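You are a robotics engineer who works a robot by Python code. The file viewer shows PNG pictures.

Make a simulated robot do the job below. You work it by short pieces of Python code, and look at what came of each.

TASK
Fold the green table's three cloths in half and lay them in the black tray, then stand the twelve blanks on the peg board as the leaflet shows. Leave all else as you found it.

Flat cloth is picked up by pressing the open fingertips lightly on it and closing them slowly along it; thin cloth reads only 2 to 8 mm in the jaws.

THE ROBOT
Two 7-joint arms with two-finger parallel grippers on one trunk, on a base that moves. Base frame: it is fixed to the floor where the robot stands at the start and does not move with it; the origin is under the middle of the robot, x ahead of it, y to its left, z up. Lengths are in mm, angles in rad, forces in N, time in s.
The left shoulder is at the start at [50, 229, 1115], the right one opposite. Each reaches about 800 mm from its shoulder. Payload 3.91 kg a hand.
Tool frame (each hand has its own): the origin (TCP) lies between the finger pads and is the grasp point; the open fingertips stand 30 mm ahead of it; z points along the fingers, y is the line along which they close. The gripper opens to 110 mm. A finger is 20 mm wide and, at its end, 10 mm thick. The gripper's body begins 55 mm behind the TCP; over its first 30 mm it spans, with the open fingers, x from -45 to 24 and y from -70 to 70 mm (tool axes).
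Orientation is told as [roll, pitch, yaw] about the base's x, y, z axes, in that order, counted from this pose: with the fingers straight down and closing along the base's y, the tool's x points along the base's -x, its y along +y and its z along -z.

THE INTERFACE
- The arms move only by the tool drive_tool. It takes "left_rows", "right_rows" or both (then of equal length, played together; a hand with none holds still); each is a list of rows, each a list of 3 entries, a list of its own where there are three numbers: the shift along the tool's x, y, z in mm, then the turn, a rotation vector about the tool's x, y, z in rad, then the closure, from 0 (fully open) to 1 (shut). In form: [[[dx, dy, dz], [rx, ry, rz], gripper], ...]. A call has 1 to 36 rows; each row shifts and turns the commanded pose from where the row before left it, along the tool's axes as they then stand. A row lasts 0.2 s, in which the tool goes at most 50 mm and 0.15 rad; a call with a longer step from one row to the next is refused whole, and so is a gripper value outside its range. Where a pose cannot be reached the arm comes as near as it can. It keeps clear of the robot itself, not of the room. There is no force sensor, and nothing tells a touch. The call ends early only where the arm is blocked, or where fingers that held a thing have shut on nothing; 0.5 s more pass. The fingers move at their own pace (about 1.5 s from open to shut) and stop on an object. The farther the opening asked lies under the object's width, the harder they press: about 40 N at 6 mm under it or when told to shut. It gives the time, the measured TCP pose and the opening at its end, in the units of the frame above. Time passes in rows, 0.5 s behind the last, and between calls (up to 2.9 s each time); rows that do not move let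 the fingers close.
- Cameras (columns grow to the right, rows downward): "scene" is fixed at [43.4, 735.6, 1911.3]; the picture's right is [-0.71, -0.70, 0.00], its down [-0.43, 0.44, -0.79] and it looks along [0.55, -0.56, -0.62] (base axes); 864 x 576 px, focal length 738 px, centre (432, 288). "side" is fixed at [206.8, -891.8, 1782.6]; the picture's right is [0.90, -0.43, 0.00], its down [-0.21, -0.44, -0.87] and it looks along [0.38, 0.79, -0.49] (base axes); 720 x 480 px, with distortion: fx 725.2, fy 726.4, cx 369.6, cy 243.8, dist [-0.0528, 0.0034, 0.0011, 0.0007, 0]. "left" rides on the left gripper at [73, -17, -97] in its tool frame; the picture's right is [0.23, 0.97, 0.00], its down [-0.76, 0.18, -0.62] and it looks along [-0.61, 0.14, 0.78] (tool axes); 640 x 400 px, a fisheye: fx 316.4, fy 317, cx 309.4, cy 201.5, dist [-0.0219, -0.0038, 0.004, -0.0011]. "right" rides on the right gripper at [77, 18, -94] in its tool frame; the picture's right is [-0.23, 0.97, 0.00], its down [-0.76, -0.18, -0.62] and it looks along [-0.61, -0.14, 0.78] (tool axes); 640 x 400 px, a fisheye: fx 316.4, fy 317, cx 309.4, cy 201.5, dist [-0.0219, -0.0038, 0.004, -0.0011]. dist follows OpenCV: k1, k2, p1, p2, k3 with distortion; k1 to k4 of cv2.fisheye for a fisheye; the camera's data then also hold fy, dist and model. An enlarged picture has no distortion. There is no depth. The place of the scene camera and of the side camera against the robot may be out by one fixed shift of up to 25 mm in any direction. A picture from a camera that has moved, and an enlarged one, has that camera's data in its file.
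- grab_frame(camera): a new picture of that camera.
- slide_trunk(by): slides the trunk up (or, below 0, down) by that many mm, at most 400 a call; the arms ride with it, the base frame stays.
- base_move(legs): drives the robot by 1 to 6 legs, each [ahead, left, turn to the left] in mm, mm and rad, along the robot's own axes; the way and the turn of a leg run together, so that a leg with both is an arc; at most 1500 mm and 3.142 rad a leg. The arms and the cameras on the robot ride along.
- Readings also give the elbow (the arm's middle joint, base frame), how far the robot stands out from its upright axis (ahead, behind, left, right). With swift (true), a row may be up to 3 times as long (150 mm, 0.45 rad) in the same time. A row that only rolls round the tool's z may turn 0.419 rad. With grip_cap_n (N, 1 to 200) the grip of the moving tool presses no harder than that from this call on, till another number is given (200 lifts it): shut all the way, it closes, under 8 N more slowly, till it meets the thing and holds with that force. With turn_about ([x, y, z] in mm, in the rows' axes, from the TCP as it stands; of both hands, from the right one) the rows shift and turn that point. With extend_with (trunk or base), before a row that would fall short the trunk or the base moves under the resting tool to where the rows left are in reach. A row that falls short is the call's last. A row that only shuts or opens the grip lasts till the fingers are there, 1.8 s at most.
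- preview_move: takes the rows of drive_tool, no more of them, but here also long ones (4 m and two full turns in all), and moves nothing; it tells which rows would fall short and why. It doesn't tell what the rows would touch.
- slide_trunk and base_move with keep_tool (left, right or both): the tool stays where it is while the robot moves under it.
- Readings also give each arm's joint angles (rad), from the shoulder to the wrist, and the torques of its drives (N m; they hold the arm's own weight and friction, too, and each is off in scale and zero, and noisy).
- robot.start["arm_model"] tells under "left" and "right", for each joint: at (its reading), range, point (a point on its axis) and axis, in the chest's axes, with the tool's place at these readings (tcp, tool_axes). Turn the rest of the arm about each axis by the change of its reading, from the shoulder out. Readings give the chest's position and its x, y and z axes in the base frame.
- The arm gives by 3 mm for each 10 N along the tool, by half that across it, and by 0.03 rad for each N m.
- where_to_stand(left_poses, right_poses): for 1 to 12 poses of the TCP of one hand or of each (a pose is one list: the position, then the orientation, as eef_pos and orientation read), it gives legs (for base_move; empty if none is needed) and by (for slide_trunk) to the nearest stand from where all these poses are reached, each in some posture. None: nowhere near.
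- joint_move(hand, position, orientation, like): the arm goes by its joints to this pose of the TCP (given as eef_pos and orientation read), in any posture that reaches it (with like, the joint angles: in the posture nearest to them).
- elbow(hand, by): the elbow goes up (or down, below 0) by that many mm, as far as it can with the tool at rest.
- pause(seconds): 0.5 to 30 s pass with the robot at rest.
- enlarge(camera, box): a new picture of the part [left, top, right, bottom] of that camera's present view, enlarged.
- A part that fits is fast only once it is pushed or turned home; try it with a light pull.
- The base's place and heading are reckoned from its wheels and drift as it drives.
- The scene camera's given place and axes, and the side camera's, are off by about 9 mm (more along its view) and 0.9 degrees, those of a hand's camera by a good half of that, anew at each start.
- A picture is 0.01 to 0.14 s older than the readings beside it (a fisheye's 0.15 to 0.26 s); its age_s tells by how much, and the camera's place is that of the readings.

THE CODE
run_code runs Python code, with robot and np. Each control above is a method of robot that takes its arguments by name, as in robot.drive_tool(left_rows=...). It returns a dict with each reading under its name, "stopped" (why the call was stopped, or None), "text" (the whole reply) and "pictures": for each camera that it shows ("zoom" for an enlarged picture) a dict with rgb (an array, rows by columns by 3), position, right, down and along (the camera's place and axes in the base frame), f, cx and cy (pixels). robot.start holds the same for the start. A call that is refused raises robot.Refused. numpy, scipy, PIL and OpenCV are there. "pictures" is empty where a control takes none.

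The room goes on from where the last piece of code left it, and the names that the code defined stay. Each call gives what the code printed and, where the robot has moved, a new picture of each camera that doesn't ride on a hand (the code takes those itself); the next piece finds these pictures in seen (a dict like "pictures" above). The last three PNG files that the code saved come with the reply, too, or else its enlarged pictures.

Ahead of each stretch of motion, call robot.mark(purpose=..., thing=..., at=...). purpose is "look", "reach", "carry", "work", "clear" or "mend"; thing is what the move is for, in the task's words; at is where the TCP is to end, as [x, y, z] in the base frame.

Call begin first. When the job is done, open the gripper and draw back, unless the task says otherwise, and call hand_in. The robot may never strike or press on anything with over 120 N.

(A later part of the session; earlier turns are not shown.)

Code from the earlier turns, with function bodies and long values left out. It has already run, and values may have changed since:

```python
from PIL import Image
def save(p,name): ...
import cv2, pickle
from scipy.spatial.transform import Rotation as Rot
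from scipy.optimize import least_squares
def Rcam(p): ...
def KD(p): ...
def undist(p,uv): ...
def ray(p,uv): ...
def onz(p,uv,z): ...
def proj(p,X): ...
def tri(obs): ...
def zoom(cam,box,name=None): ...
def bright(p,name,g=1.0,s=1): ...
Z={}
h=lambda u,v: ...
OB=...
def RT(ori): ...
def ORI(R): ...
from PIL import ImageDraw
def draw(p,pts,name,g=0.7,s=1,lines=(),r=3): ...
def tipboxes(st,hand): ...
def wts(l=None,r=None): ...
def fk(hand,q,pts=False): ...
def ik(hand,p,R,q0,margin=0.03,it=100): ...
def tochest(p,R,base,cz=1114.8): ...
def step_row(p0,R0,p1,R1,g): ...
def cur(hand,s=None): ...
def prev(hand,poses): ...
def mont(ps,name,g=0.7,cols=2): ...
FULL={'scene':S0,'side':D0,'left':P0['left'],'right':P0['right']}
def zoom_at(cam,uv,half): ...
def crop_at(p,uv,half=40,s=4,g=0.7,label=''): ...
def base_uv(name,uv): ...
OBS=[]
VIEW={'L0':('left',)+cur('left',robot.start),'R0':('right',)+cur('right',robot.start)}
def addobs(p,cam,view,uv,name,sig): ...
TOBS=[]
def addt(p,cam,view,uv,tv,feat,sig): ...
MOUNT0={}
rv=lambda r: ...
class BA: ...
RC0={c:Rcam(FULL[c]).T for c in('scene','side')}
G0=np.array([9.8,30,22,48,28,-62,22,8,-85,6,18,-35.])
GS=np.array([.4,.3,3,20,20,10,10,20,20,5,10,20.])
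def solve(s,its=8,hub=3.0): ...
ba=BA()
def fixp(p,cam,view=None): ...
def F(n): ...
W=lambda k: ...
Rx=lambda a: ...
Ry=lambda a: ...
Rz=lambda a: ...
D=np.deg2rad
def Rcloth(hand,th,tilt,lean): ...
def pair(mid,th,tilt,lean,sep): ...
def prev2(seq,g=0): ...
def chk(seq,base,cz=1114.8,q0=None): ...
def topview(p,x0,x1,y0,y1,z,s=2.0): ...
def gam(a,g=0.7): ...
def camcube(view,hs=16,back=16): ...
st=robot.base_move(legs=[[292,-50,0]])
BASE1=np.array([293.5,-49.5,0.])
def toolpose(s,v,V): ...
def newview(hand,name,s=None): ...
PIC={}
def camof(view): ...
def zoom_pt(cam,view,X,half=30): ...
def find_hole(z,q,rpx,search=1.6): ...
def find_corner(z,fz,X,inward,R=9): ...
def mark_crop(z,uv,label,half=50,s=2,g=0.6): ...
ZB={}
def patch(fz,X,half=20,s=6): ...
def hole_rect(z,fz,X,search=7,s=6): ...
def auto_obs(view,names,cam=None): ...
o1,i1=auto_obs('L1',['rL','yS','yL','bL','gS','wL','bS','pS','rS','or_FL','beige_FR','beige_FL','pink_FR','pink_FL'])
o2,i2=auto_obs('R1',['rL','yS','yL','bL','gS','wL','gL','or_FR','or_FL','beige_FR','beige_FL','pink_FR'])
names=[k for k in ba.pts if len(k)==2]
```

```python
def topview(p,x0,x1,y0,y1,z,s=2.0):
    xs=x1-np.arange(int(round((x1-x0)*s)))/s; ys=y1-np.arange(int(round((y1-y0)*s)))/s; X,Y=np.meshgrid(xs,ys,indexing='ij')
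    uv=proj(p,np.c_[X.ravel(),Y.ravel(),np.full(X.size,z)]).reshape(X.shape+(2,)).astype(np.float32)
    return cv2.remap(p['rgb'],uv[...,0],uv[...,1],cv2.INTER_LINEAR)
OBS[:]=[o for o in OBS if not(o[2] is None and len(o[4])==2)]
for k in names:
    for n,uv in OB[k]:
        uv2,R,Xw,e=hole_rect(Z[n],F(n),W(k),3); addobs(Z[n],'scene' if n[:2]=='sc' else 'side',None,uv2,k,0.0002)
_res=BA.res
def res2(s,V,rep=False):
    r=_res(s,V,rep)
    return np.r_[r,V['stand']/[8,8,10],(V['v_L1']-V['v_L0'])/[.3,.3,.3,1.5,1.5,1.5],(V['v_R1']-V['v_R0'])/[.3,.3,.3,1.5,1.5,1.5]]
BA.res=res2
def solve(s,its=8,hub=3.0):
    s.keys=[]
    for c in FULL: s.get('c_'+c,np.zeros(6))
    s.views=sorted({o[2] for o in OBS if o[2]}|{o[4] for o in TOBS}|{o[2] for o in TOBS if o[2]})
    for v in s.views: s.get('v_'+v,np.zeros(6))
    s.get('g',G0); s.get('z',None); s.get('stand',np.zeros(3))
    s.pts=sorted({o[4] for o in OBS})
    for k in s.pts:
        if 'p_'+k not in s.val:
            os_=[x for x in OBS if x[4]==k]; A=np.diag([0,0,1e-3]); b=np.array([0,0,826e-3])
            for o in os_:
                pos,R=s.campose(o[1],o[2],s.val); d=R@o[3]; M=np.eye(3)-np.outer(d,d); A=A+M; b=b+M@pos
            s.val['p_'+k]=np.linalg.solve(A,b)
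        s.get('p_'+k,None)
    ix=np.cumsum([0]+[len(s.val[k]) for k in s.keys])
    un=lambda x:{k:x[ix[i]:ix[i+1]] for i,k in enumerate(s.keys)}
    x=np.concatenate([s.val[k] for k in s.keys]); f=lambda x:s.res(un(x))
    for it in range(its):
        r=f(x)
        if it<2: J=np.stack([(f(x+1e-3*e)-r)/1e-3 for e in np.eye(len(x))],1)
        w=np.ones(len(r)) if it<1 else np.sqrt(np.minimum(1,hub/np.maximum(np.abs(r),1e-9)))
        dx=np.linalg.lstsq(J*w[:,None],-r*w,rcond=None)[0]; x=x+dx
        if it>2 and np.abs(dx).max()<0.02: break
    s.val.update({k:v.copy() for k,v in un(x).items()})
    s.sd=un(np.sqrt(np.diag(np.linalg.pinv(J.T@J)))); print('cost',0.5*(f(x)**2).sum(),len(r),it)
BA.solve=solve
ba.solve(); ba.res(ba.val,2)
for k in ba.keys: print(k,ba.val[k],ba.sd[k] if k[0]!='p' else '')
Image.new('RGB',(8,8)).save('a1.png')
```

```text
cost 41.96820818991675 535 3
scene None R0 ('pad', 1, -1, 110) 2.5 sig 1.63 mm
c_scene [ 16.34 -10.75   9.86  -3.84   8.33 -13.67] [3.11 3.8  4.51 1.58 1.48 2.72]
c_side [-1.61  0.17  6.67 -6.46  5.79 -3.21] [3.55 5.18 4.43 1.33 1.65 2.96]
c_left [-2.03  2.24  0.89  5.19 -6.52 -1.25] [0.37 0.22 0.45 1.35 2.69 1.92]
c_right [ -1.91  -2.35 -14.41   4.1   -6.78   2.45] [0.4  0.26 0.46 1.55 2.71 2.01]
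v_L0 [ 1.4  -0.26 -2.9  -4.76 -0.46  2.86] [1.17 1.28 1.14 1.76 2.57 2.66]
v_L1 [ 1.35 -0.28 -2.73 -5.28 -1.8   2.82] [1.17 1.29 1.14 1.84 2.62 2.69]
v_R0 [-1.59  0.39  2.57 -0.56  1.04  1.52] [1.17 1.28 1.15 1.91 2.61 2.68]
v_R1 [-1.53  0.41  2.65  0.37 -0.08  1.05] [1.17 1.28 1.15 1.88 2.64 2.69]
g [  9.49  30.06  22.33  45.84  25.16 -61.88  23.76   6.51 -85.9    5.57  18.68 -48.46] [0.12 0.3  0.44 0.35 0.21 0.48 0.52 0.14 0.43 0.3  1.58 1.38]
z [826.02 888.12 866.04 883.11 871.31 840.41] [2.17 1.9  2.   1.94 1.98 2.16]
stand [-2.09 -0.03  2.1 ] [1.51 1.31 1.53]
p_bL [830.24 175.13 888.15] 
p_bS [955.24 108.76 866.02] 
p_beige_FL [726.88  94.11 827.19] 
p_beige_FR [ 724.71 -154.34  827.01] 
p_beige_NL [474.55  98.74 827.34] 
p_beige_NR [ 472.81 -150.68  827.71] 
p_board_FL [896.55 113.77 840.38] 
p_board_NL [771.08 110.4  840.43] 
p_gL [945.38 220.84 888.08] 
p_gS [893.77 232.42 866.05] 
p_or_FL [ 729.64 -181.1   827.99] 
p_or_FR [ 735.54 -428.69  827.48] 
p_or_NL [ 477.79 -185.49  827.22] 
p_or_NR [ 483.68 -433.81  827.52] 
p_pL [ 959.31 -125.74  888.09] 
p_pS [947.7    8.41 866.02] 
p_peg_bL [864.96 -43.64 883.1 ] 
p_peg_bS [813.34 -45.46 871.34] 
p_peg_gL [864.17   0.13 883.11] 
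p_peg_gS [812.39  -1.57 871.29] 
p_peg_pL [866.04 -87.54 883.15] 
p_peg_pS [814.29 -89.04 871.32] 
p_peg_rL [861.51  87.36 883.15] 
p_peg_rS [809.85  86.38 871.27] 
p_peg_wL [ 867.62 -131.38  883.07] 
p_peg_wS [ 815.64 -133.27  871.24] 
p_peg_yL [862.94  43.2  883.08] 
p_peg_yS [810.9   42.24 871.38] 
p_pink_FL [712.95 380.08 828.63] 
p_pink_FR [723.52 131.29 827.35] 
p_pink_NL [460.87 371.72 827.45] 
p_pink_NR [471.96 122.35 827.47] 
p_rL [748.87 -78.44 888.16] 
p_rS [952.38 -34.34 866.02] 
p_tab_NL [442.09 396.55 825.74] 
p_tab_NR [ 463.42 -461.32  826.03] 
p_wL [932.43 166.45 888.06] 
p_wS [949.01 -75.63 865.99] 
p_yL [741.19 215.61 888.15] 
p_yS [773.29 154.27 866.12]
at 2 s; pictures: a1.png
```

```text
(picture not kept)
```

```python
from scipy.interpolate import PchipInterpolator
from scipy.spatial import cKDTree
ZT=ba.val['z'][0]
ERRV={'left':'L1','right':'R1'}
def told(hand,p,R,view=None):
    e=ba.val['v_'+(view or ERRV[hand])]; b=ba.val['stand']; Q=Rz(b[2]*1e-3)
    return Q.T@(np.array(p,float)-e[:3]-BASE1-np.array([b[0],b[1],0]))+BASE1, Q.T@rv(e[3:]*1e-3).T@R
def true(hand,p,R,view=None):
    e=ba.val['v_'+(view or ERRV[hand])]; b=ba.val['stand']; Q=Rz(b[2]*1e-3)
    return Q@(p-BASE1)+BASE1+np.array([b[0],b[1],0])+e[:3], rv(e[3:]*1e-3)@Q@R
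CMD={h_:cur(h_)+(0.,) for h_ in('left','right')}
G=lambda w:float(np.clip(1-w/110,0,1))
def plan(keys,speeds=None,w=0.135,ease=(True,True)):
    "keys: list of {hand:(p,R,g)} in told frame; speeds: mm per row for each stretch"
    hands=list(keys[0]); K=[{h_:CMD[h_] for h_ in hands}]+keys; n=len(keys)
    speeds=[42]*n if speeds is None else ([speeds]*n if np.isscalar(speeds) else speeds)
    ang=lambda A,B:np.linalg.norm(Rot.from_matrix(A.T@B).as_rotvec())
    seg=[max(max(np.linalg.norm(K[i+1][h_][0]-K[i][h_][0]),ang(K[i][h_][1],K[i+1][h_][1])*200,0.5) for h_ in hands) for i in range(n)]
    u=np.r_[0,np.cumsum(seg)]; U=np.unique(np.concatenate([np.linspace(u[i],u[i+1],60) for i in range(n)]))
    I={}
    for h_ in hands:
        R0=K[0][h_][1]
        I[h_]=PchipInterpolator(u,np.array([np.r_[k[h_][0],Rot.from_matrix(k[h_][1]@R0.T).as_rotvec(),k[h_][2]] for k in K]))
    v=np.array(speeds,float)[np.clip(np.searchsorted(u,(U[1:]+U[:-1])/2)-1,0,n-1)]
    c=np.zeros(len(U)-1)
    for h_ in hands:
        A=I[h_](U); Rr=Rot.from_rotvec(A[:,3:6])
        c=np.maximum(c,np.maximum(np.linalg.norm(np.diff(A[:,:3],axis=0),axis=1)/v,(Rr[:-1].inv()*Rr[1:]).magnitude()/w))
    C=np.r_[0,np.cumsum(c+1e-9)]; T=C[-1]
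    wts_=[1.0]*max(1,int(np.ceil(T-0.5*ease[0]-0.5*ease[1])))
    if ease[0] and T>1: wts_=[0.5]+wts_
    if ease[1] and T>1: wts_=wts_+[0.5]
    s=np.cumsum(wts_)/np.sum(wts_)*T; Us=np.interp(s,C,U)
    return [{h_:(I[h_](x)[:3],rv(I[h_](x)[3:6])@K[0][h_][1],float(np.clip(I[h_](x)[6],0,1))) for h_ in hands} for x in Us]
def torows(seq):
    kw={}
    for h_ in seq[0]:
        p,R,_=CMD[h_]; rows=[]
        for P in seq: rows.append(step_row(p,R,*P[h_])); p,R,_=P[h_]
        kw[h_+'_rows']=rows
    return kw
def boxpts(lo,hi,d=5):
    g=[np.linspace(a,b,max(2,int(np.ceil((b-a)/d))+1)) for a,b in zip(lo,hi)]
    P=np.stack(np.meshgrid(*g,indexing='ij'),-1).reshape(-1,3)
    return P[((np.abs(P-lo)<1e-6)|(np.abs(P-hi)<1e-6)).any(1)]
_HP={}
def handpts(hand,g):
    w=round((1-g)*110/2,0)
    if (hand,w) not in _HP:
        s=-1 if hand=='left' else 1; P=[boxpts([-24,-max(62,w+20),-110],[24,max(62,w+20),-55]),boxpts([-47,-35,-150],[-20,35,-70]),boxpts([-45,-45,-235],[45,45,-110],8),boxpts([58,s*17-18,-128],[100,s*17+18,-86]),boxpts([35,s*12-10,-135],[70,s*12+10,-105])]
        for t in(-1,1):
            for z0,z1,th in((8,30,10),(-40,8,15),(-55,-40,20)):
                P.append(boxpts([-10,min(t*w,t*(w+th)),z0],[10,max(t*w,t*(w+th)),z1],2.5))
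        _HP[hand,w]=np.concatenate(P)
    return _HP[hand,w]
TH=0.0255
def boxdist(P,c,half,th):
    q=np.abs((P-c)@Rz(th))-half
    return (np.linalg.norm(np.maximum(q,0),axis=1)+np.minimum(q.max(1),0)).min()
TRAY=np.array([881.,-307.])
OBST={'shelf':([905,-20,1238],[105,240,14],TH),'wall':([1060,0,1000],[50,1500,1000],TH),'table':([730,-20,806],[280,430,20],TH),'leaflet':([900,-20,1400],[100,215,150],TH),
 'brkL':([1000,190,1190],[12,12,45],TH),'brkR':([1010,-230,1190],[12,12,45],TH),'woodbox':([830,650,870],[110,180,45],TH),'board':([837,-22,833],[63,135,7.5],TH)}
for n_,dx,dy,hx,hy in(('trayN',-123,0,2.5,143),('trayF',123,0,2.5,143),('trayL',0,141,125,2.5),('trayR',0,-141,125,2.5)):
    OBST[n_]=(np.r_[TRAY,842]+Rz(TH)@[dx,dy,0],[hx,hy,16],TH)
for k in names:
    X=W(k); OBST[k]=([X[0],X[1],(X[2]+ZT)/2],[14,14,(X[2]-ZT)/2],0)
for k in names:
    X=W('peg_'+k); OBST['peg_'+k]=([X[0],X[1],(X[2]+840)/2],[4,4,(X[2]-840)/2],0)
def check(seq,lim=25,skip=(),verbose=True):
    worst={}; Q={h_:np.array(st[h_+'_joint angles']) for h_ in('left','right')}; cz=st['chest position'][2]; b=[*st['chest position'][:2],0]
    def note(k,d,i):
        if d<lim and d<worst.get(k,(1e9,))[0]: worst[k]=(round(float(d),1),i)
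    for i,P in enumerate(seq):
        pts={}
        for h_ in('left','right'):
            p,R,g=P.get(h_,CMD[h_]); tp,tR=true(h_,p,R); pts[h_]=handpts(h_,g)@tR.T+tp
            if h_ not in P: continue
            Q[h_],e,er=ik(h_,*tochest(p,R,b,cz),Q[h_]); 
            if e>1: note(h_+' IK',-e,i)
            J=fk(h_,Q[h_],True)[2]+[b[0],b[1],cz]; arm=np.linspace(J[3],J[5],12)
            for k,(c,hf,th) in OBST.items():
                if k in skip: continue
                note(h_+' '+k,boxdist(pts[h_],np.array(c),np.array(hf),th),i)
                note(h_+' arm '+k,boxdist(arm,np.array(c),np.array(hf),th)-55,i)
        note('hands',cKDTree(pts['left']).query(pts['right'],distance_upper_bound=80)[0].min(),i)
    if verbose: print(len(seq),'rows; near:',worst)
    return worst
def preview(seq):
    t=robot.preview_move(**torows(seq))['text']; print(t); return 'every row' in t and 'short' not in t
def run(seq,**kw):
    global st
    st=robot.drive_tool(**torows(seq),**kw)
    if st['stopped']: print('STOPPED',st['text'])
    for h_ in seq[0]:
        p,R=cur(h_); dp=p-seq[-1][h_][0]; dr=Rot.from_matrix(R@seq[-1][h_][1].T).as_rotvec()*1e3
        CMD[h_]=seq[-1][h_] if not st['stopped'] else (p,R,seq[-1][h_][2])
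        print(h_,'at',p,'lag',dp,dr.round(0),'w',st[h_+'_gripper_width'],'tq',st[h_+'_joint torques'])
    print('t',st['t'],'chest',st['chest position'])
    return st
def pk(mid,th,tilt,lean,sep,w):
    return {h_:told(h_,*v)+(G(w),) for h_,v in pair(mid,th,tilt,lean,sep).items()}
LEAN=D(5); SEP=214
mid=np.array([600.8,-30,0]); thB=-0.009
seq=plan([pk(mid+[0,0,ZT+55],thB,0,LEAN,SEP,62)])
check(seq,40)
if preview(seq):
    robot.mark(purpose='reach',thing='beige cloth',at=seq[-1]['left'][0].round(0).tolist())
    run(seq)
    for hand,v in(('left','L2'),('right','R2')):
        newview(hand,v); ba.val['v_'+v]=ba.val['v_'+ERRV[hand]].copy(); PIC[v]=robot.grab_frame(camera=hand)['pictures'][hand]
        draw(fixp(PIC[v],hand,v),[W(k) for k in ba.pts],v+'.png',s=2)
    print(st['text'])
```

```text
13 rows; near: {'hands': (31.4, 10)}
every row is in reach
left at [603.5  79.3 914. ] lag [0.7  0.02 0.37] [ 4. -2. -2.] w 63.4 tq [8.92, -0.6, 3.5, -1.46, 0.14, -0.2, -0.06]
right at [ 604.  -140.6  908.2] lag [ 0.76  0.04 -0.05] [ 0. -4.  4.] w 61.3 tq [9.82, -0.19, 4.48, -1.33, 0.06, -0.07, -0.07]
t 5.6 chest [293.7, -49.6, 1114.8]
t: 5.6
left_eef_pos: [603.5, 79.3, 914.0]
left_orientation: [0.0, 0.078, 1.555]
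left_gripper_width: 63.4
left_joint angles: [1.993, 0.733, -2.061, 2.342, -1.471, 1.138, -0.077]
left_joint torques: [8.92, -0.6, 3.5, -1.46, 0.14, -0.2, -0.06]
left_elbow: [566.8, 374.0, 1206.0]
right_eef_pos: [604.0, -140.6, 908.2]
right_orientation: [0.004, 0.087, -1.579]
right_gripper_width: 61.3
right_joint angles: [1.696, 0.668, -1.765, 2.299, -1.583, 1.332, 0.061]
right_joint torques: [9.82, -0.19, 4.48, -1.33, 0.06, -0.07, -0.07]
right_elbow: [598.9, -454.9, 1142.9]
left joints allow a turn about the tool's z of: [2.793, -3.142]
right joints allow a turn about the tool's z of: [2.793, -2.967]
trunk travel left (down, up): [-335.0, 168.0]
robot x, y, heading: [294.2, -49.4, 0.005]
stands out: [370.0, 300.0, 490.0, 470.0]
chest position: [293.7, -49.6, 1114.8]
chest axes: [[1.0, 0.0023, -0.0001], [-0.0023, 1.0, -0.0001], [0.0001, 0.0001, 1.0]]
at 6 s; pictures: scene, side, L2.png, R2.png
```

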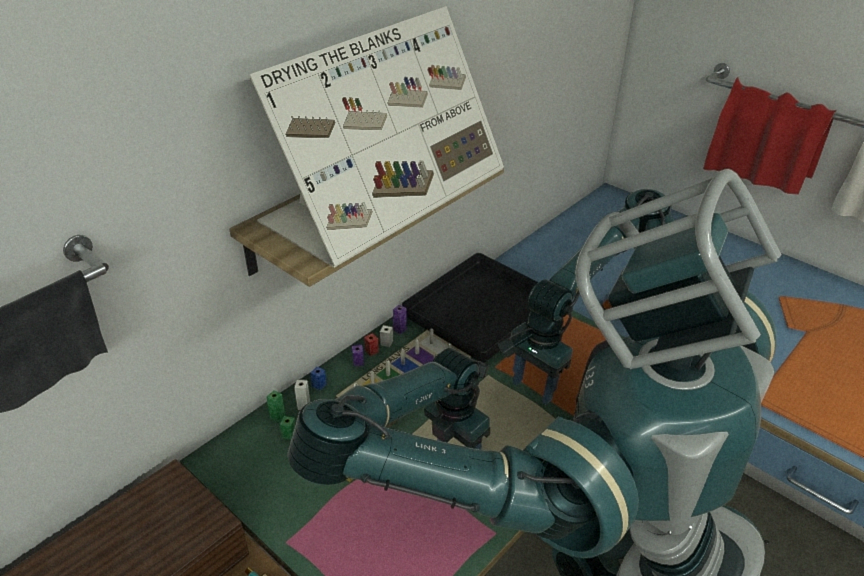

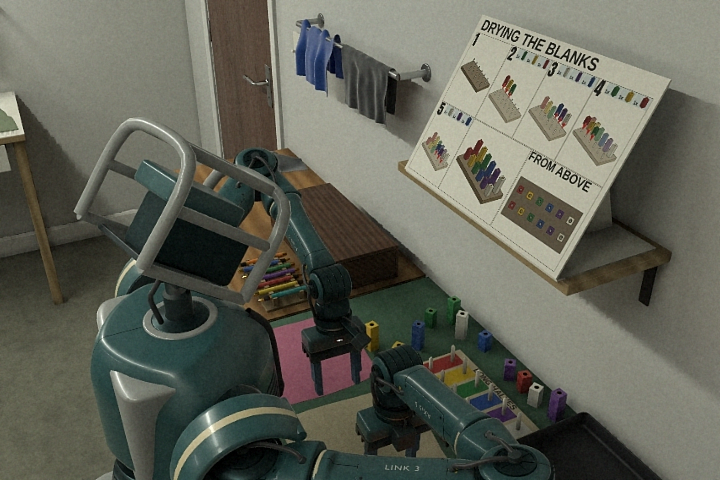

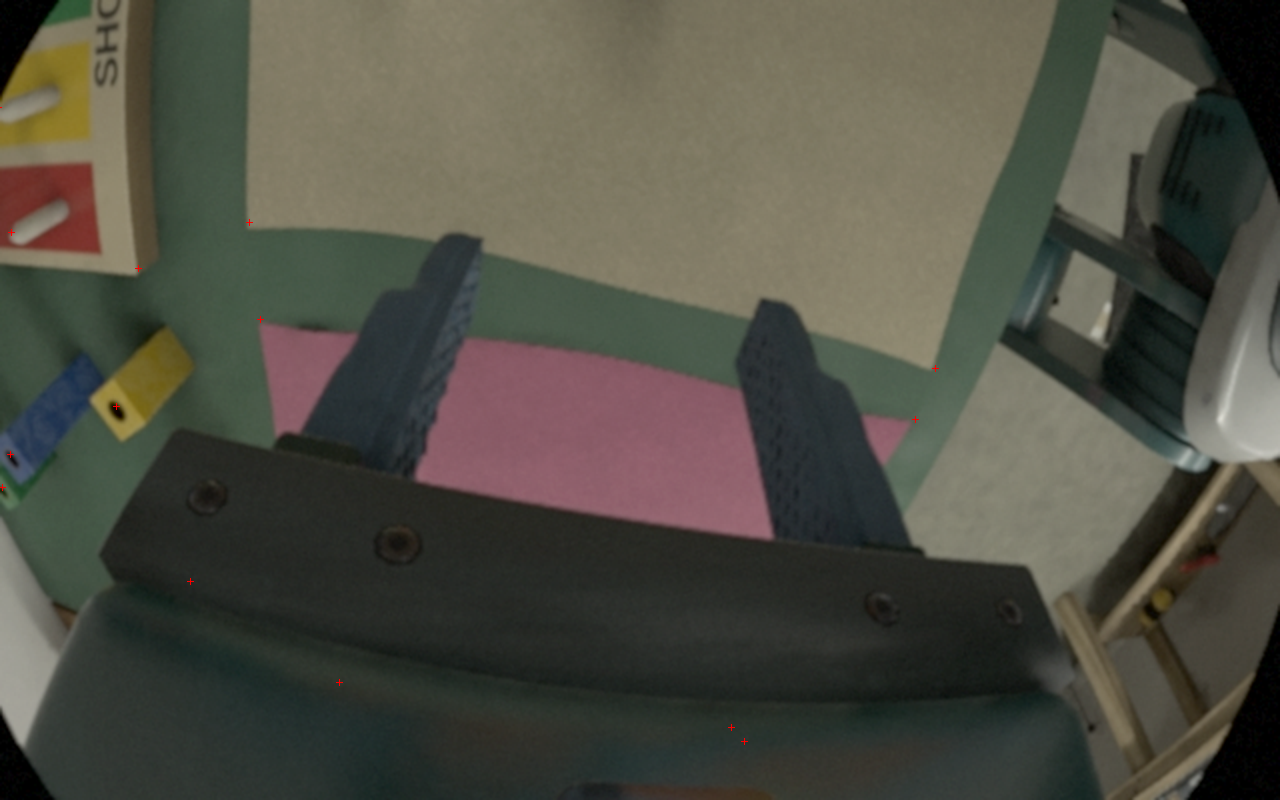

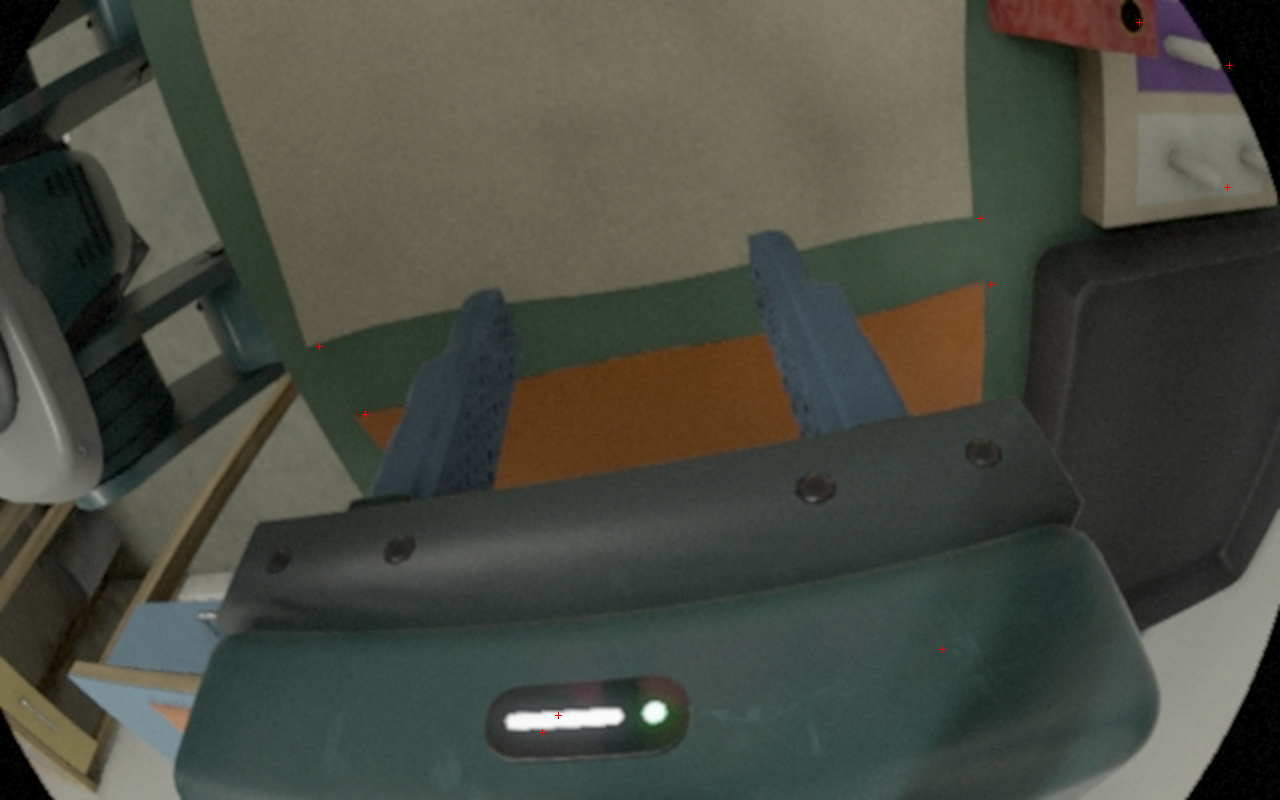

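```python
o1,i1=auto_obs('L2',['yS','beige_FL','beige_NL','pink_FR','pink_NR'])
o2,i2=auto_obs('R2',['rL','beige_FR','beige_NR','or_FL','or_NL'])
mont(i1+i2,'a1.png',cols=5)
Z['R_s2']=zoom('right',[100,170,540,330]); Z['L_s2']=zoom('left',[70,190,540,350])
def shift(a,b,box):
    l,t,r,bt=box; A=cv2.cvtColor(a['rgb'],cv2.COLOR_RGB2GRAY).astype(np.float32)[t:bt,l:r]; B=cv2.cvtColor(b['rgb'],cv2.COLOR_RGB2GRAY).astype(np.float32)[t:bt,l:r]
    A=cv2.GaussianBlur(A,(0,0),1);B=cv2.GaussianBlur(B,(0,0),1)
    cc,M=cv2.findTransformECC(A,B,np.eye(2,3,dtype=np.float32),cv2.MOTION_TRANSLATION); return M[:,2],round(cc,2)
for uv in [(85,344),(170,331),(411,294),(526,277),(320,431)]: print('R',shift(Z['R_s'],Z['R_s2'],[uv[0]-16,uv[1]-13,uv[0]+16,uv[1]+13]))
for uv in [(93,279),(217,297),(470,334),(559,347),(411,476)]: print('L',shift(Z['L_s'],Z['L_s2'],[uv[0]-16,uv[1]-13,uv[0]+16,uv[1]+13]))
print({k:v for k,v in Z['R_s2'].items() if k!='rgb'})
ZB['L2a']=zoom('left',[30,80,170,220]); ZB['R2a']=zoom('right',[480,40,620,180])
mont([ZB['L2a'],ZB['R2a']],'a2.png',0.6)
mont([Z['R_s'],Z['R_s2']],'a3.png',0.6)
```

```text
L2 yS 4.51 [0.47 2.6 ] 0.05
R2 rL 4.53 [-2.83  1.35] 0.05
R (array([-1.87,  1.17], dtype=float32), 0.92)
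R (array([-1.51,  0.6 ], dtype=float32), 0.93)
R (array([-0.51,  2.8 ], dtype=float32), 0.78)
R (array([2.54, 3.45], dtype=float32), 0.37)
R (array([-2.16,  0.52], dtype=float32), 1.0)
L (array([1.24, 3.59], dtype=float32), 0.59)
L (array([-3.4 ,  3.99], dtype=float32), 0.35)
L (array([4.45, 6.39], dtype=float32), 0.43)
Traceback (most recent call last):
  File "code27", line 11, in <module>
    for uv in [(93,279),(217,297),(470,334),(559,347),(411,476)]: print('L',shift(Z['L_s'],Z['L_s2'],[uv[0]-16,uv[1]-13,uv[0]+16,uv[1]+13]))
                                                                            ~~~~~^^^^^^^^^^^^^^^^^^^^^^^^^^^^^^^^^^^^^^^^^^^^^^^^^^^^^^^^^^
  File "code27", line 9, in shift
    cc,M=cv2.findTransformECC(A,B,np.eye(2,3,dtype=np.float32),cv2.MOTION_TRANSLATION); return M[:,2],round(cc,2)
         ~~~~~~~~~~~~~~~~~~~~^^^^^^^^^^^^^^^^^^^^^^^^^^^^^^^^^^^^^^^^^^^^^^^^^^^^^^^^^
cv2.error: OpenCV(4.12.0) /io/opencv/modules/video/src/ecc.cpp:589: error: (-7:Iterations do not converge) The algorithm stopped before its convergence. The correlation is going to be minimized. Images may be uncorrelated or non-overlapped in function 'findTransformECC'
at 6 s; pictures: a1.png
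```

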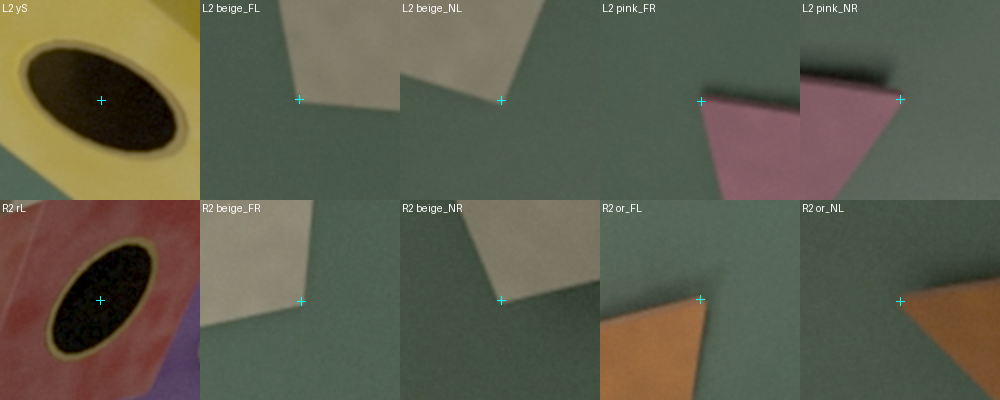

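```python
ZB['L2a']=zoom('left',[30,80,170,220]); ZB['R2a']=zoom('right',[480,40,620,180])
mont([ZB['L2a'],ZB['R2a']],'a1.png',0.6)
mont([Z['R_s'],Z['R_s2'],Z['L_s'],Z['L_s2']],'a2.png',0.6)
Z['R2_f1']=zoom('right',[200,110,300,210]); Z['R2_f2']=zoom('right',[340,90,440,190])
Z['L2_f1']=zoom('left',[180,90,280,190]); Z['L2_f2']=zoom('left',[340,120,440,220])
ims=[]
for n,hand,v in(('R2_f1','right','R2'),('R2_f2','right','R2'),('L2_f1','left','L2'),('L2_f2','left','L2')):
    tp,tR=ba.toolpose(v,ba.val); w=st[hand+'_gripper_width']
    draw(fixp(Z[n],hand,v),[tp+tR@ba.feat(('pad',a,b,w),ba.val) for a in(-1,1) for b in(-1,1)],'t.png',g=0.6,r=5); ims.append(Image.open('t.png').copy())
mont(ims,'a3.png')
```

```text
at 6 s; pictures: a2.png, t.png, a3.png
```

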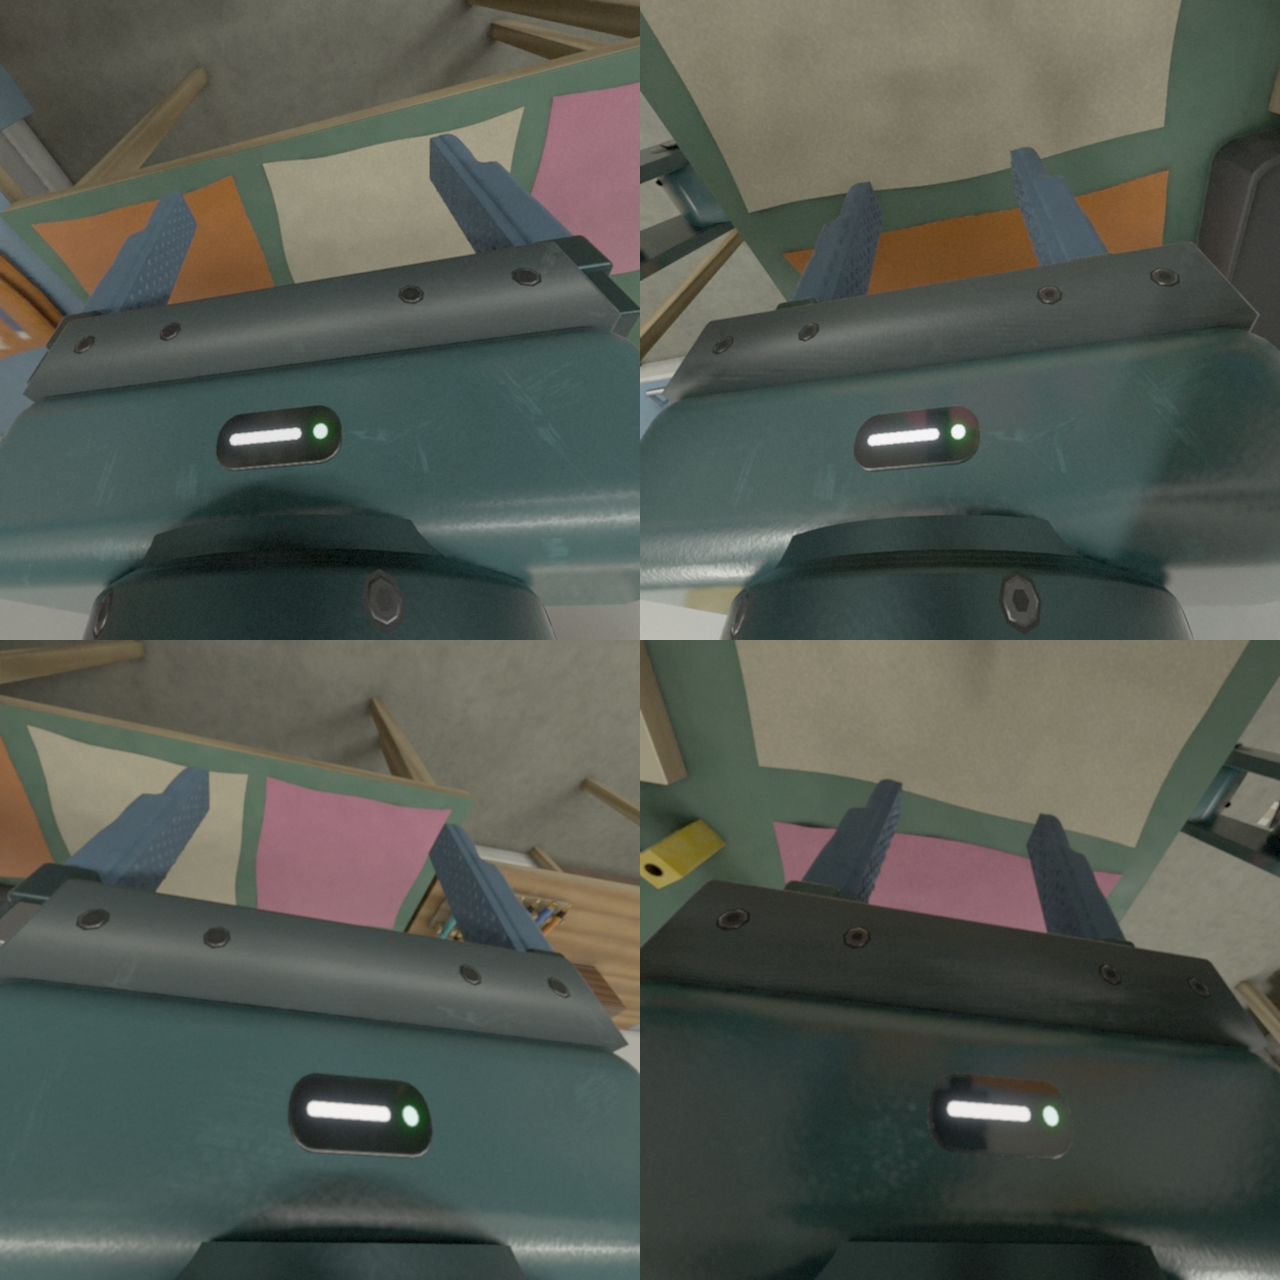

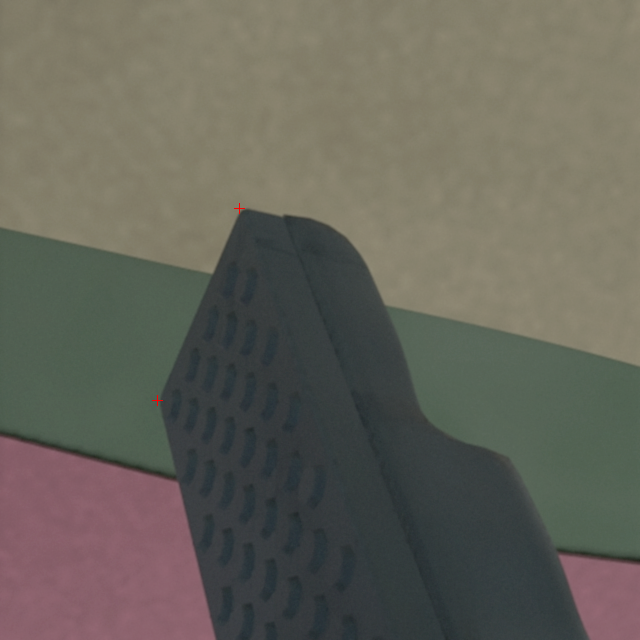

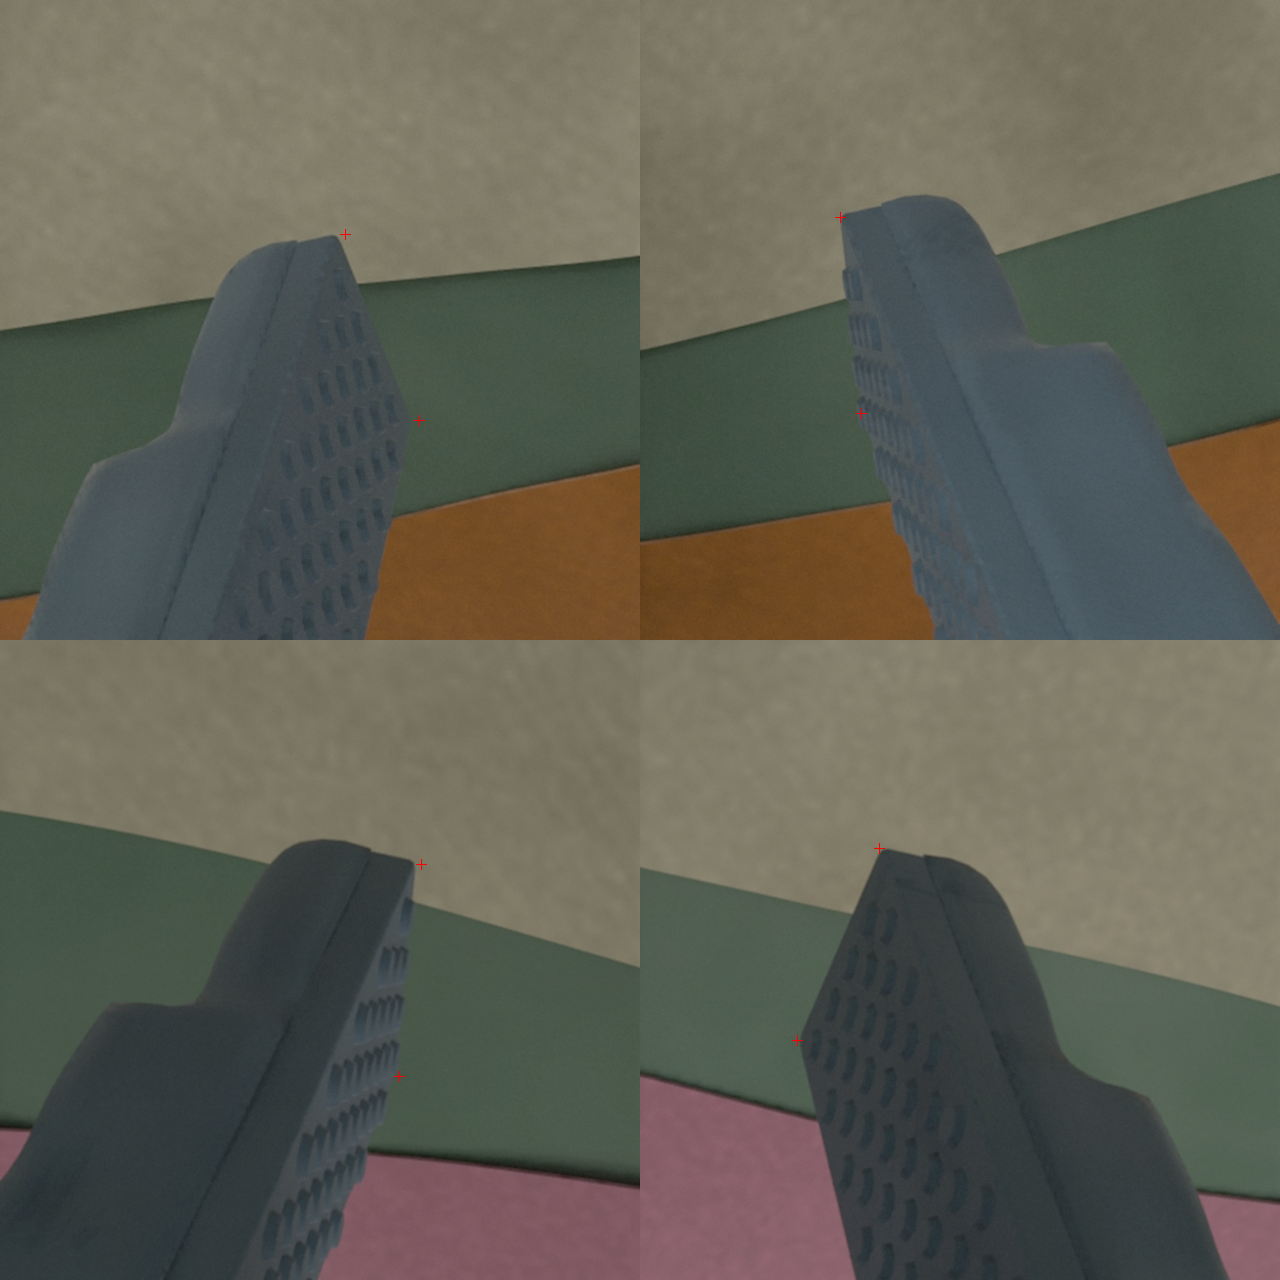

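```python
wR=st['right_gripper_width']; wL=st['left_gripper_width']
for n,uv,f in [('R2_f1',(337,235),('pad',1,-1,wR)),('R2_f1',(410,421),('pad',-1,-1,wR)),('R2_f2',(201,216),('pad',1,1,wR)),
   ('R_s2',(83.3,344.5),('scr',-1,'a')),('R_s2',(168.3,331.5),('scr',-1,'b')),('R_s2',(409,294.5),('scr',1,'b')),('R_s2',(524,277.3),('scr',1,'a')),('R_s2',(317.9,431.5),('led',))]:
    addt(Z[n],'right','R2',uv,'R2',f,0.002)
for n,uv,f in [('L2_f1',(415,221),('pad',1,-1,wL)),('L2_f2',(242,208),('pad',1,1,wL)),('L2_f2',(160,401),('pad',-1,1,wL))]:
    addt(Z[n],'left','L2',uv,'L2',f,0.002)
G0=np.r_[G0[:12],0.3,0,0,0]; GS=np.r_[GS[:12],0.5,0.5,0.5,0.5]; ba.val['g']=np.r_[ba.val['g'][:12],0.3,0,0,0]
_feat=BA.feat
def feat2(s,f,V):
    X=_feat(s,f,V)
    return X+np.array([0,f[2]*V['g'][12],0]) if f[0]=='pad' else X
BA.feat=feat2
def campose(s,cam,view,V):
    e=V['c_'+cam]
    if view is None: return FULL[cam]['position']+e[:3],rv(e[3:]*1e-3)@RC0[cam]
    p,R=s.toolpose(view,V); mp,mR=MOUNT0[cam]; d=V['g'][13:16] if(cam=='right' and view not in('R0','R1')) else 0
    return p+R@(mp+e[:3]+d),R@rv(e[3:]*1e-3)@mR
BA.campose=campose
for z,cam,view,uv,k in o1+o2: addobs(z,cam,view,uv,k,0.001 if len(k)==2 else 0.0015)
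ba.solve(); ba.res(ba.val,2)
for k in ba.keys:
    if k[0]!='p' or 'beige' in k: print(k,ba.val[k],ba.sd[k] if k[0]!='p' else '')
ZT=ba.val['z'][0]
for v in('L2','R2'):
    tp,tR=ba.toolpose(v,ba.val); print(v,'tip',tp+30*tR[:,2],'y axis',tR[:,1]*1000)
zl=zoom('left',[100,0,540,220]); zr=zoom('right',[100,0,540,220])
mont([gam(topview(fixp(zl,'left','L2'),450,750,0,150,ZT+1.5,3)),gam(topview(fixp(zr,'right','R2'),450,750,-210,-60,ZT+1.5,3))],'a1.png')
```

```text
cost 45.89459005226874 614 3
right R0 R0 ('pad', 1, -1, 110) 2.0 sig 0.69 mm
scene None R0 ('pad', 1, -1, 110) 2.8 sig 1.81 mm
c_scene [ 15.79  -9.61  11.69  -3.93   8.35 -14.07] [2.92 3.51 4.45 1.46 1.39 2.49]
c_side [-2.04 -0.23  7.69 -5.9   5.82 -3.1 ] [3.39 4.7  4.3  1.32 1.61 2.79]
c_left [-1.44  2.17 -0.44  5.18 -5.62 -1.3 ] [0.46 0.21 0.71 1.23 2.47 1.77]
c_right [ -1.23  -2.33 -15.79   3.33  -6.66   2.14] [0.49 0.24 0.75 1.3  2.44 1.7 ]
v_L0 [ 1.22  0.47 -2.53 -4.72 -1.19  2.59] [1.01 1.13 1.   1.68 2.44 2.4 ]
v_L1 [ 1.17  0.44 -2.37 -5.09 -2.4   2.48] [1.   1.13 1.   1.74 2.49 2.39]
v_L2 [ 0.12 -1.25 -2.4  -2.07  0.96  0.68] [1.17 1.07 1.13 4.62 3.65 3.15]
v_R0 [-1.82  0.69  2.74 -1.14  1.    0.97] [1.   1.09 0.97 1.77 2.44 2.36]
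v_R1 [-1.77  0.73  2.8  -0.13  0.    0.52] [0.99 1.08 0.97 1.74 2.47 2.35]
v_R2 [ 0.75 -0.84  1.29 -0.56 -2.31 -0.06] [1.18 1.08 1.1  3.93 4.05 3.06]
g [  9.59  30.07  22.75  46.03  25.27 -63.03  24.17   6.53 -87.16   5.58  17.81 -48.61   0.61  -0.07   0.34   0.08] [0.1  0.3  0.43 0.35 0.2  0.64 0.5  0.12 0.67 0.31 1.51 1.34 0.23 0.17 0.09 0.14]
z [827.32 889.46 867.4  884.44 872.62 841.74] [1.72 1.52 1.6  1.55 1.59 1.75]
stand [-1.73 -0.36  2.31] [1.42 0.97 1.42]
p_beige_FL [726.34  94.54 828.42] 
p_beige_FR [ 724.18 -154.07  828.29] 
p_beige_NL [473.85  99.29 828.49] 
p_beige_NR [ 471.93 -150.21  829.06] 
L2 tip [601.53  76.   881.7 ] y axis [-999.92   12.81    0.93]
R2 tip [ 603.44 -138.5   879.6 ] y axis [999.96  -6.3    6.3 ]
at 6 s; pictures: a1.png
```

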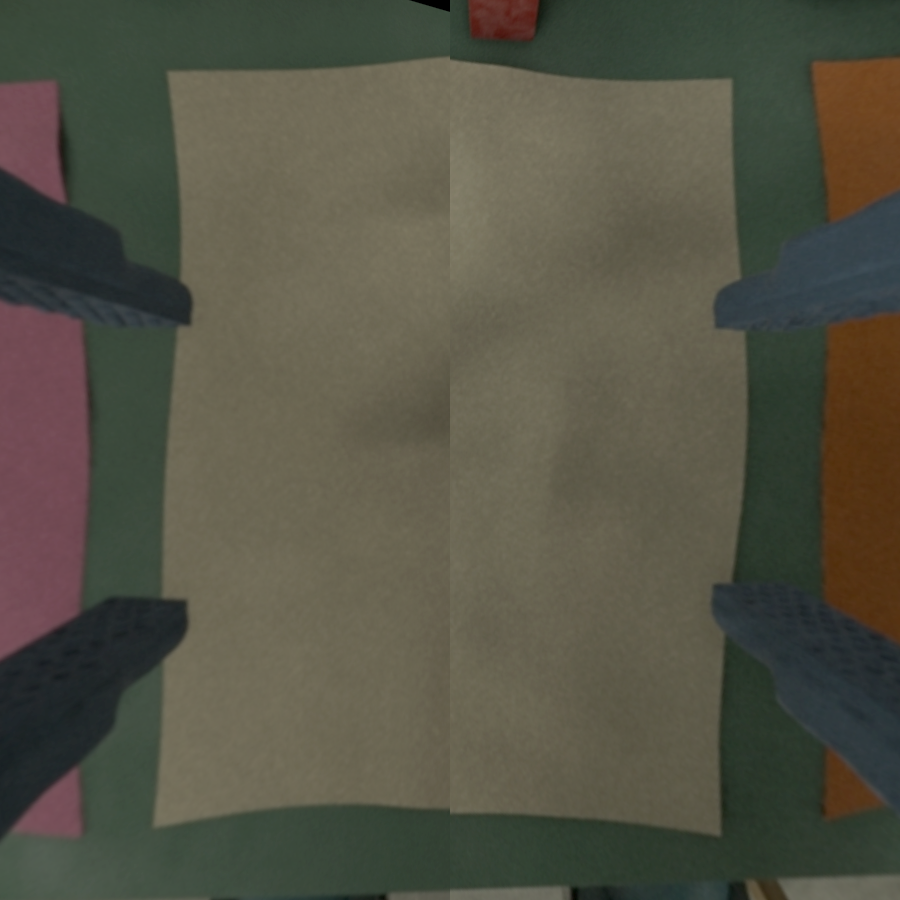

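```python
ERRV={'left':'L2','right':'R2'}
def settab():
    OBST['table']=([730,-20,ZT-20],[280,430,20],TH)
settab()
mid=np.array([600.8,-31,0]); 
seq=plan([pk(mid+[0,0,836],thB,0,LEAN,SEP,62),pk(mid+[0,0,826.8],thB,0,LEAN,SEP,62)],[22,5])
check(seq,20,skip=['table'])
if preview(seq):
    robot.mark(purpose='reach',thing='beige cloth',at=seq[-1]['left'][0].round(0).tolist())
    run(seq)
def hands_pic(name='a1.png',s=1):
    ps=[robot.grab_frame(camera=c)['pictures'][c] for c in('left','right')]; mont(ps,name,0.65); return ps
hands_pic();
```

```text
5 rows; near: {}
every row is in reach
left at [604.1  79.7 863.6] lag [0.4  0.19 4.51] [ 7. -1. -6.] w 61.3 tq [7.49, -1.53, 2.27, -0.94, -0.16, -0.52, -0.01]
right at [ 600.8 -140.   859.6] lag [0.22 0.12 4.2 ] [-1. -2.  4.] w 61.3 tq [7.61, -0.68, 1.91, -0.66, 0.0, -0.23, -0.01]
t 7.1 chest [292.9, -49.5, 1114.1]
at 7 s; pictures: scene, side, a1.png
```

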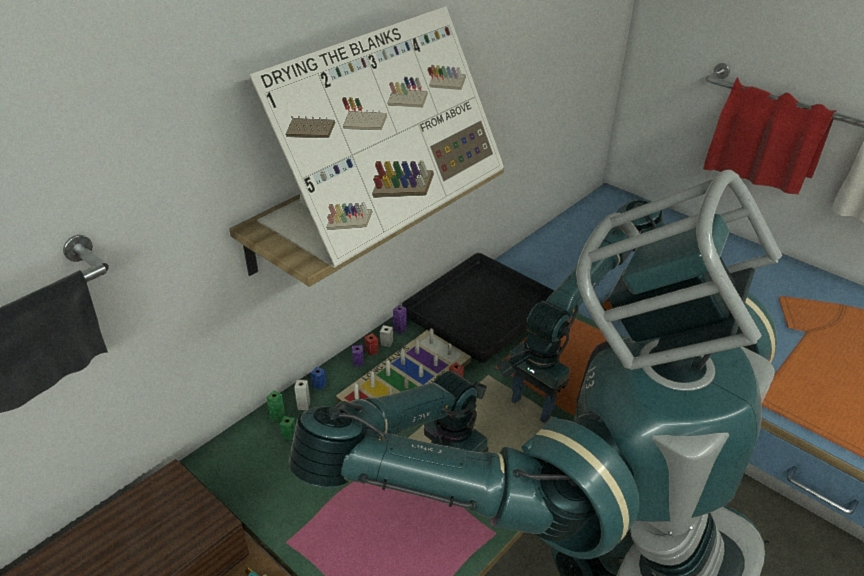

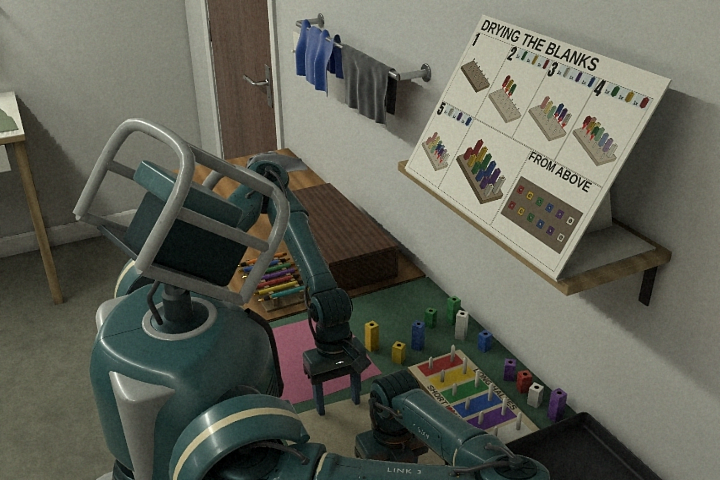

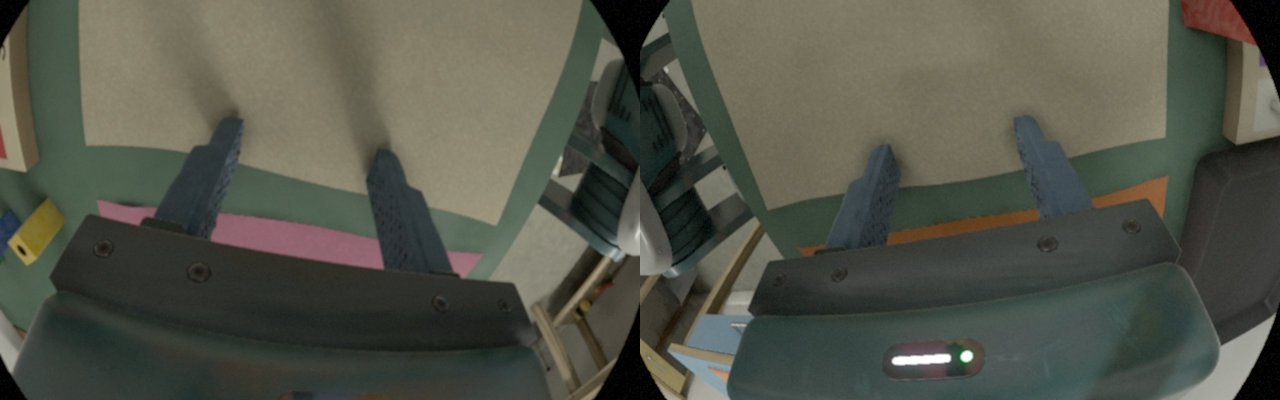

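```python
def closing(hands,g1,n):
    return [{h_:(CMD[h_][0],CMD[h_][1],CMD[h_][2]+(g1-CMD[h_][2])*(i+1)/n) for h_ in hands} for i in range(n)]
robot.mark(purpose='work',thing='beige cloth',at=CMD['left'][0].round(0).tolist())
run(closing(['left','right'],1.0,11))
hands_pic();
bright(zoom('side',[260,330,470,480]),'a2.png',0.65)
```

```text
STOPPED t: 9.0
left_eef_pos: [604.0, 78.9, 863.9]
left_orientation: [0.0, 0.08, 1.559]
left_gripper_width: 45.9
left_joint angles: [1.874, 0.7, -2.136, 2.316, -1.642, 1.068, -0.019]
left_joint torques: [8.66, -0.32, 2.66, -0.7, -0.04, -0.04, -0.04]
left_elbow: [582.9, 367.1, 1178.1]
right_eef_pos: [601.7, -140.0, 859.6]
right_orientation: [0.002, 0.082, -1.585]
right_gripper_width: 45.6
right_joint angles: [1.616, 0.639, -1.868, 2.276, -1.728, 1.26, 0.094]
right_joint torques: [8.53, 0.84, 3.38, 0.05, 0.16, -0.22, 0.0]
right_elbow: [605.1, -448.1, 1120.0]
left joints allow a turn about the tool's z of: [2.967, -2.967]
right joints allow a turn about the tool's z of: [2.967, -3.142]
trunk travel left (down, up): [-334.0, 169.0]
robot x, y, heading: [294.2, -49.4, 0.005]
stands out: [370.0, 300.0, 490.0, 460.0]
chest position: [293.3, -49.8, 1113.7]
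chest axes: [[1.0, 0.0022, 0.0004], [-0.0022, 1.0, 0.0001], [-0.0004, -0.0001, 1.0]]
stopped in row 3 (right hand): the held thing left the tool; the commanded pose is now the measured one
left at [604.   78.9 863.9] lag [ 0.3  -0.61  4.81] [5. 1. 0.] w 45.9 tq [8.66, -0.32, 2.66, -0.7, -0.04, -0.04, -0.04]
right at [ 601.7 -140.   859.6] lag [1.12 0.12 4.2 ] [-6. -4. -3.] w 45.6 tq [8.53, 0.84, 3.38, 0.05, 0.16, -0.22, 0.0]
t 9.0 chest [293.3, -49.8, 1113.7]
at 9 s; pictures: scene, side, a1.png, a2.png
```

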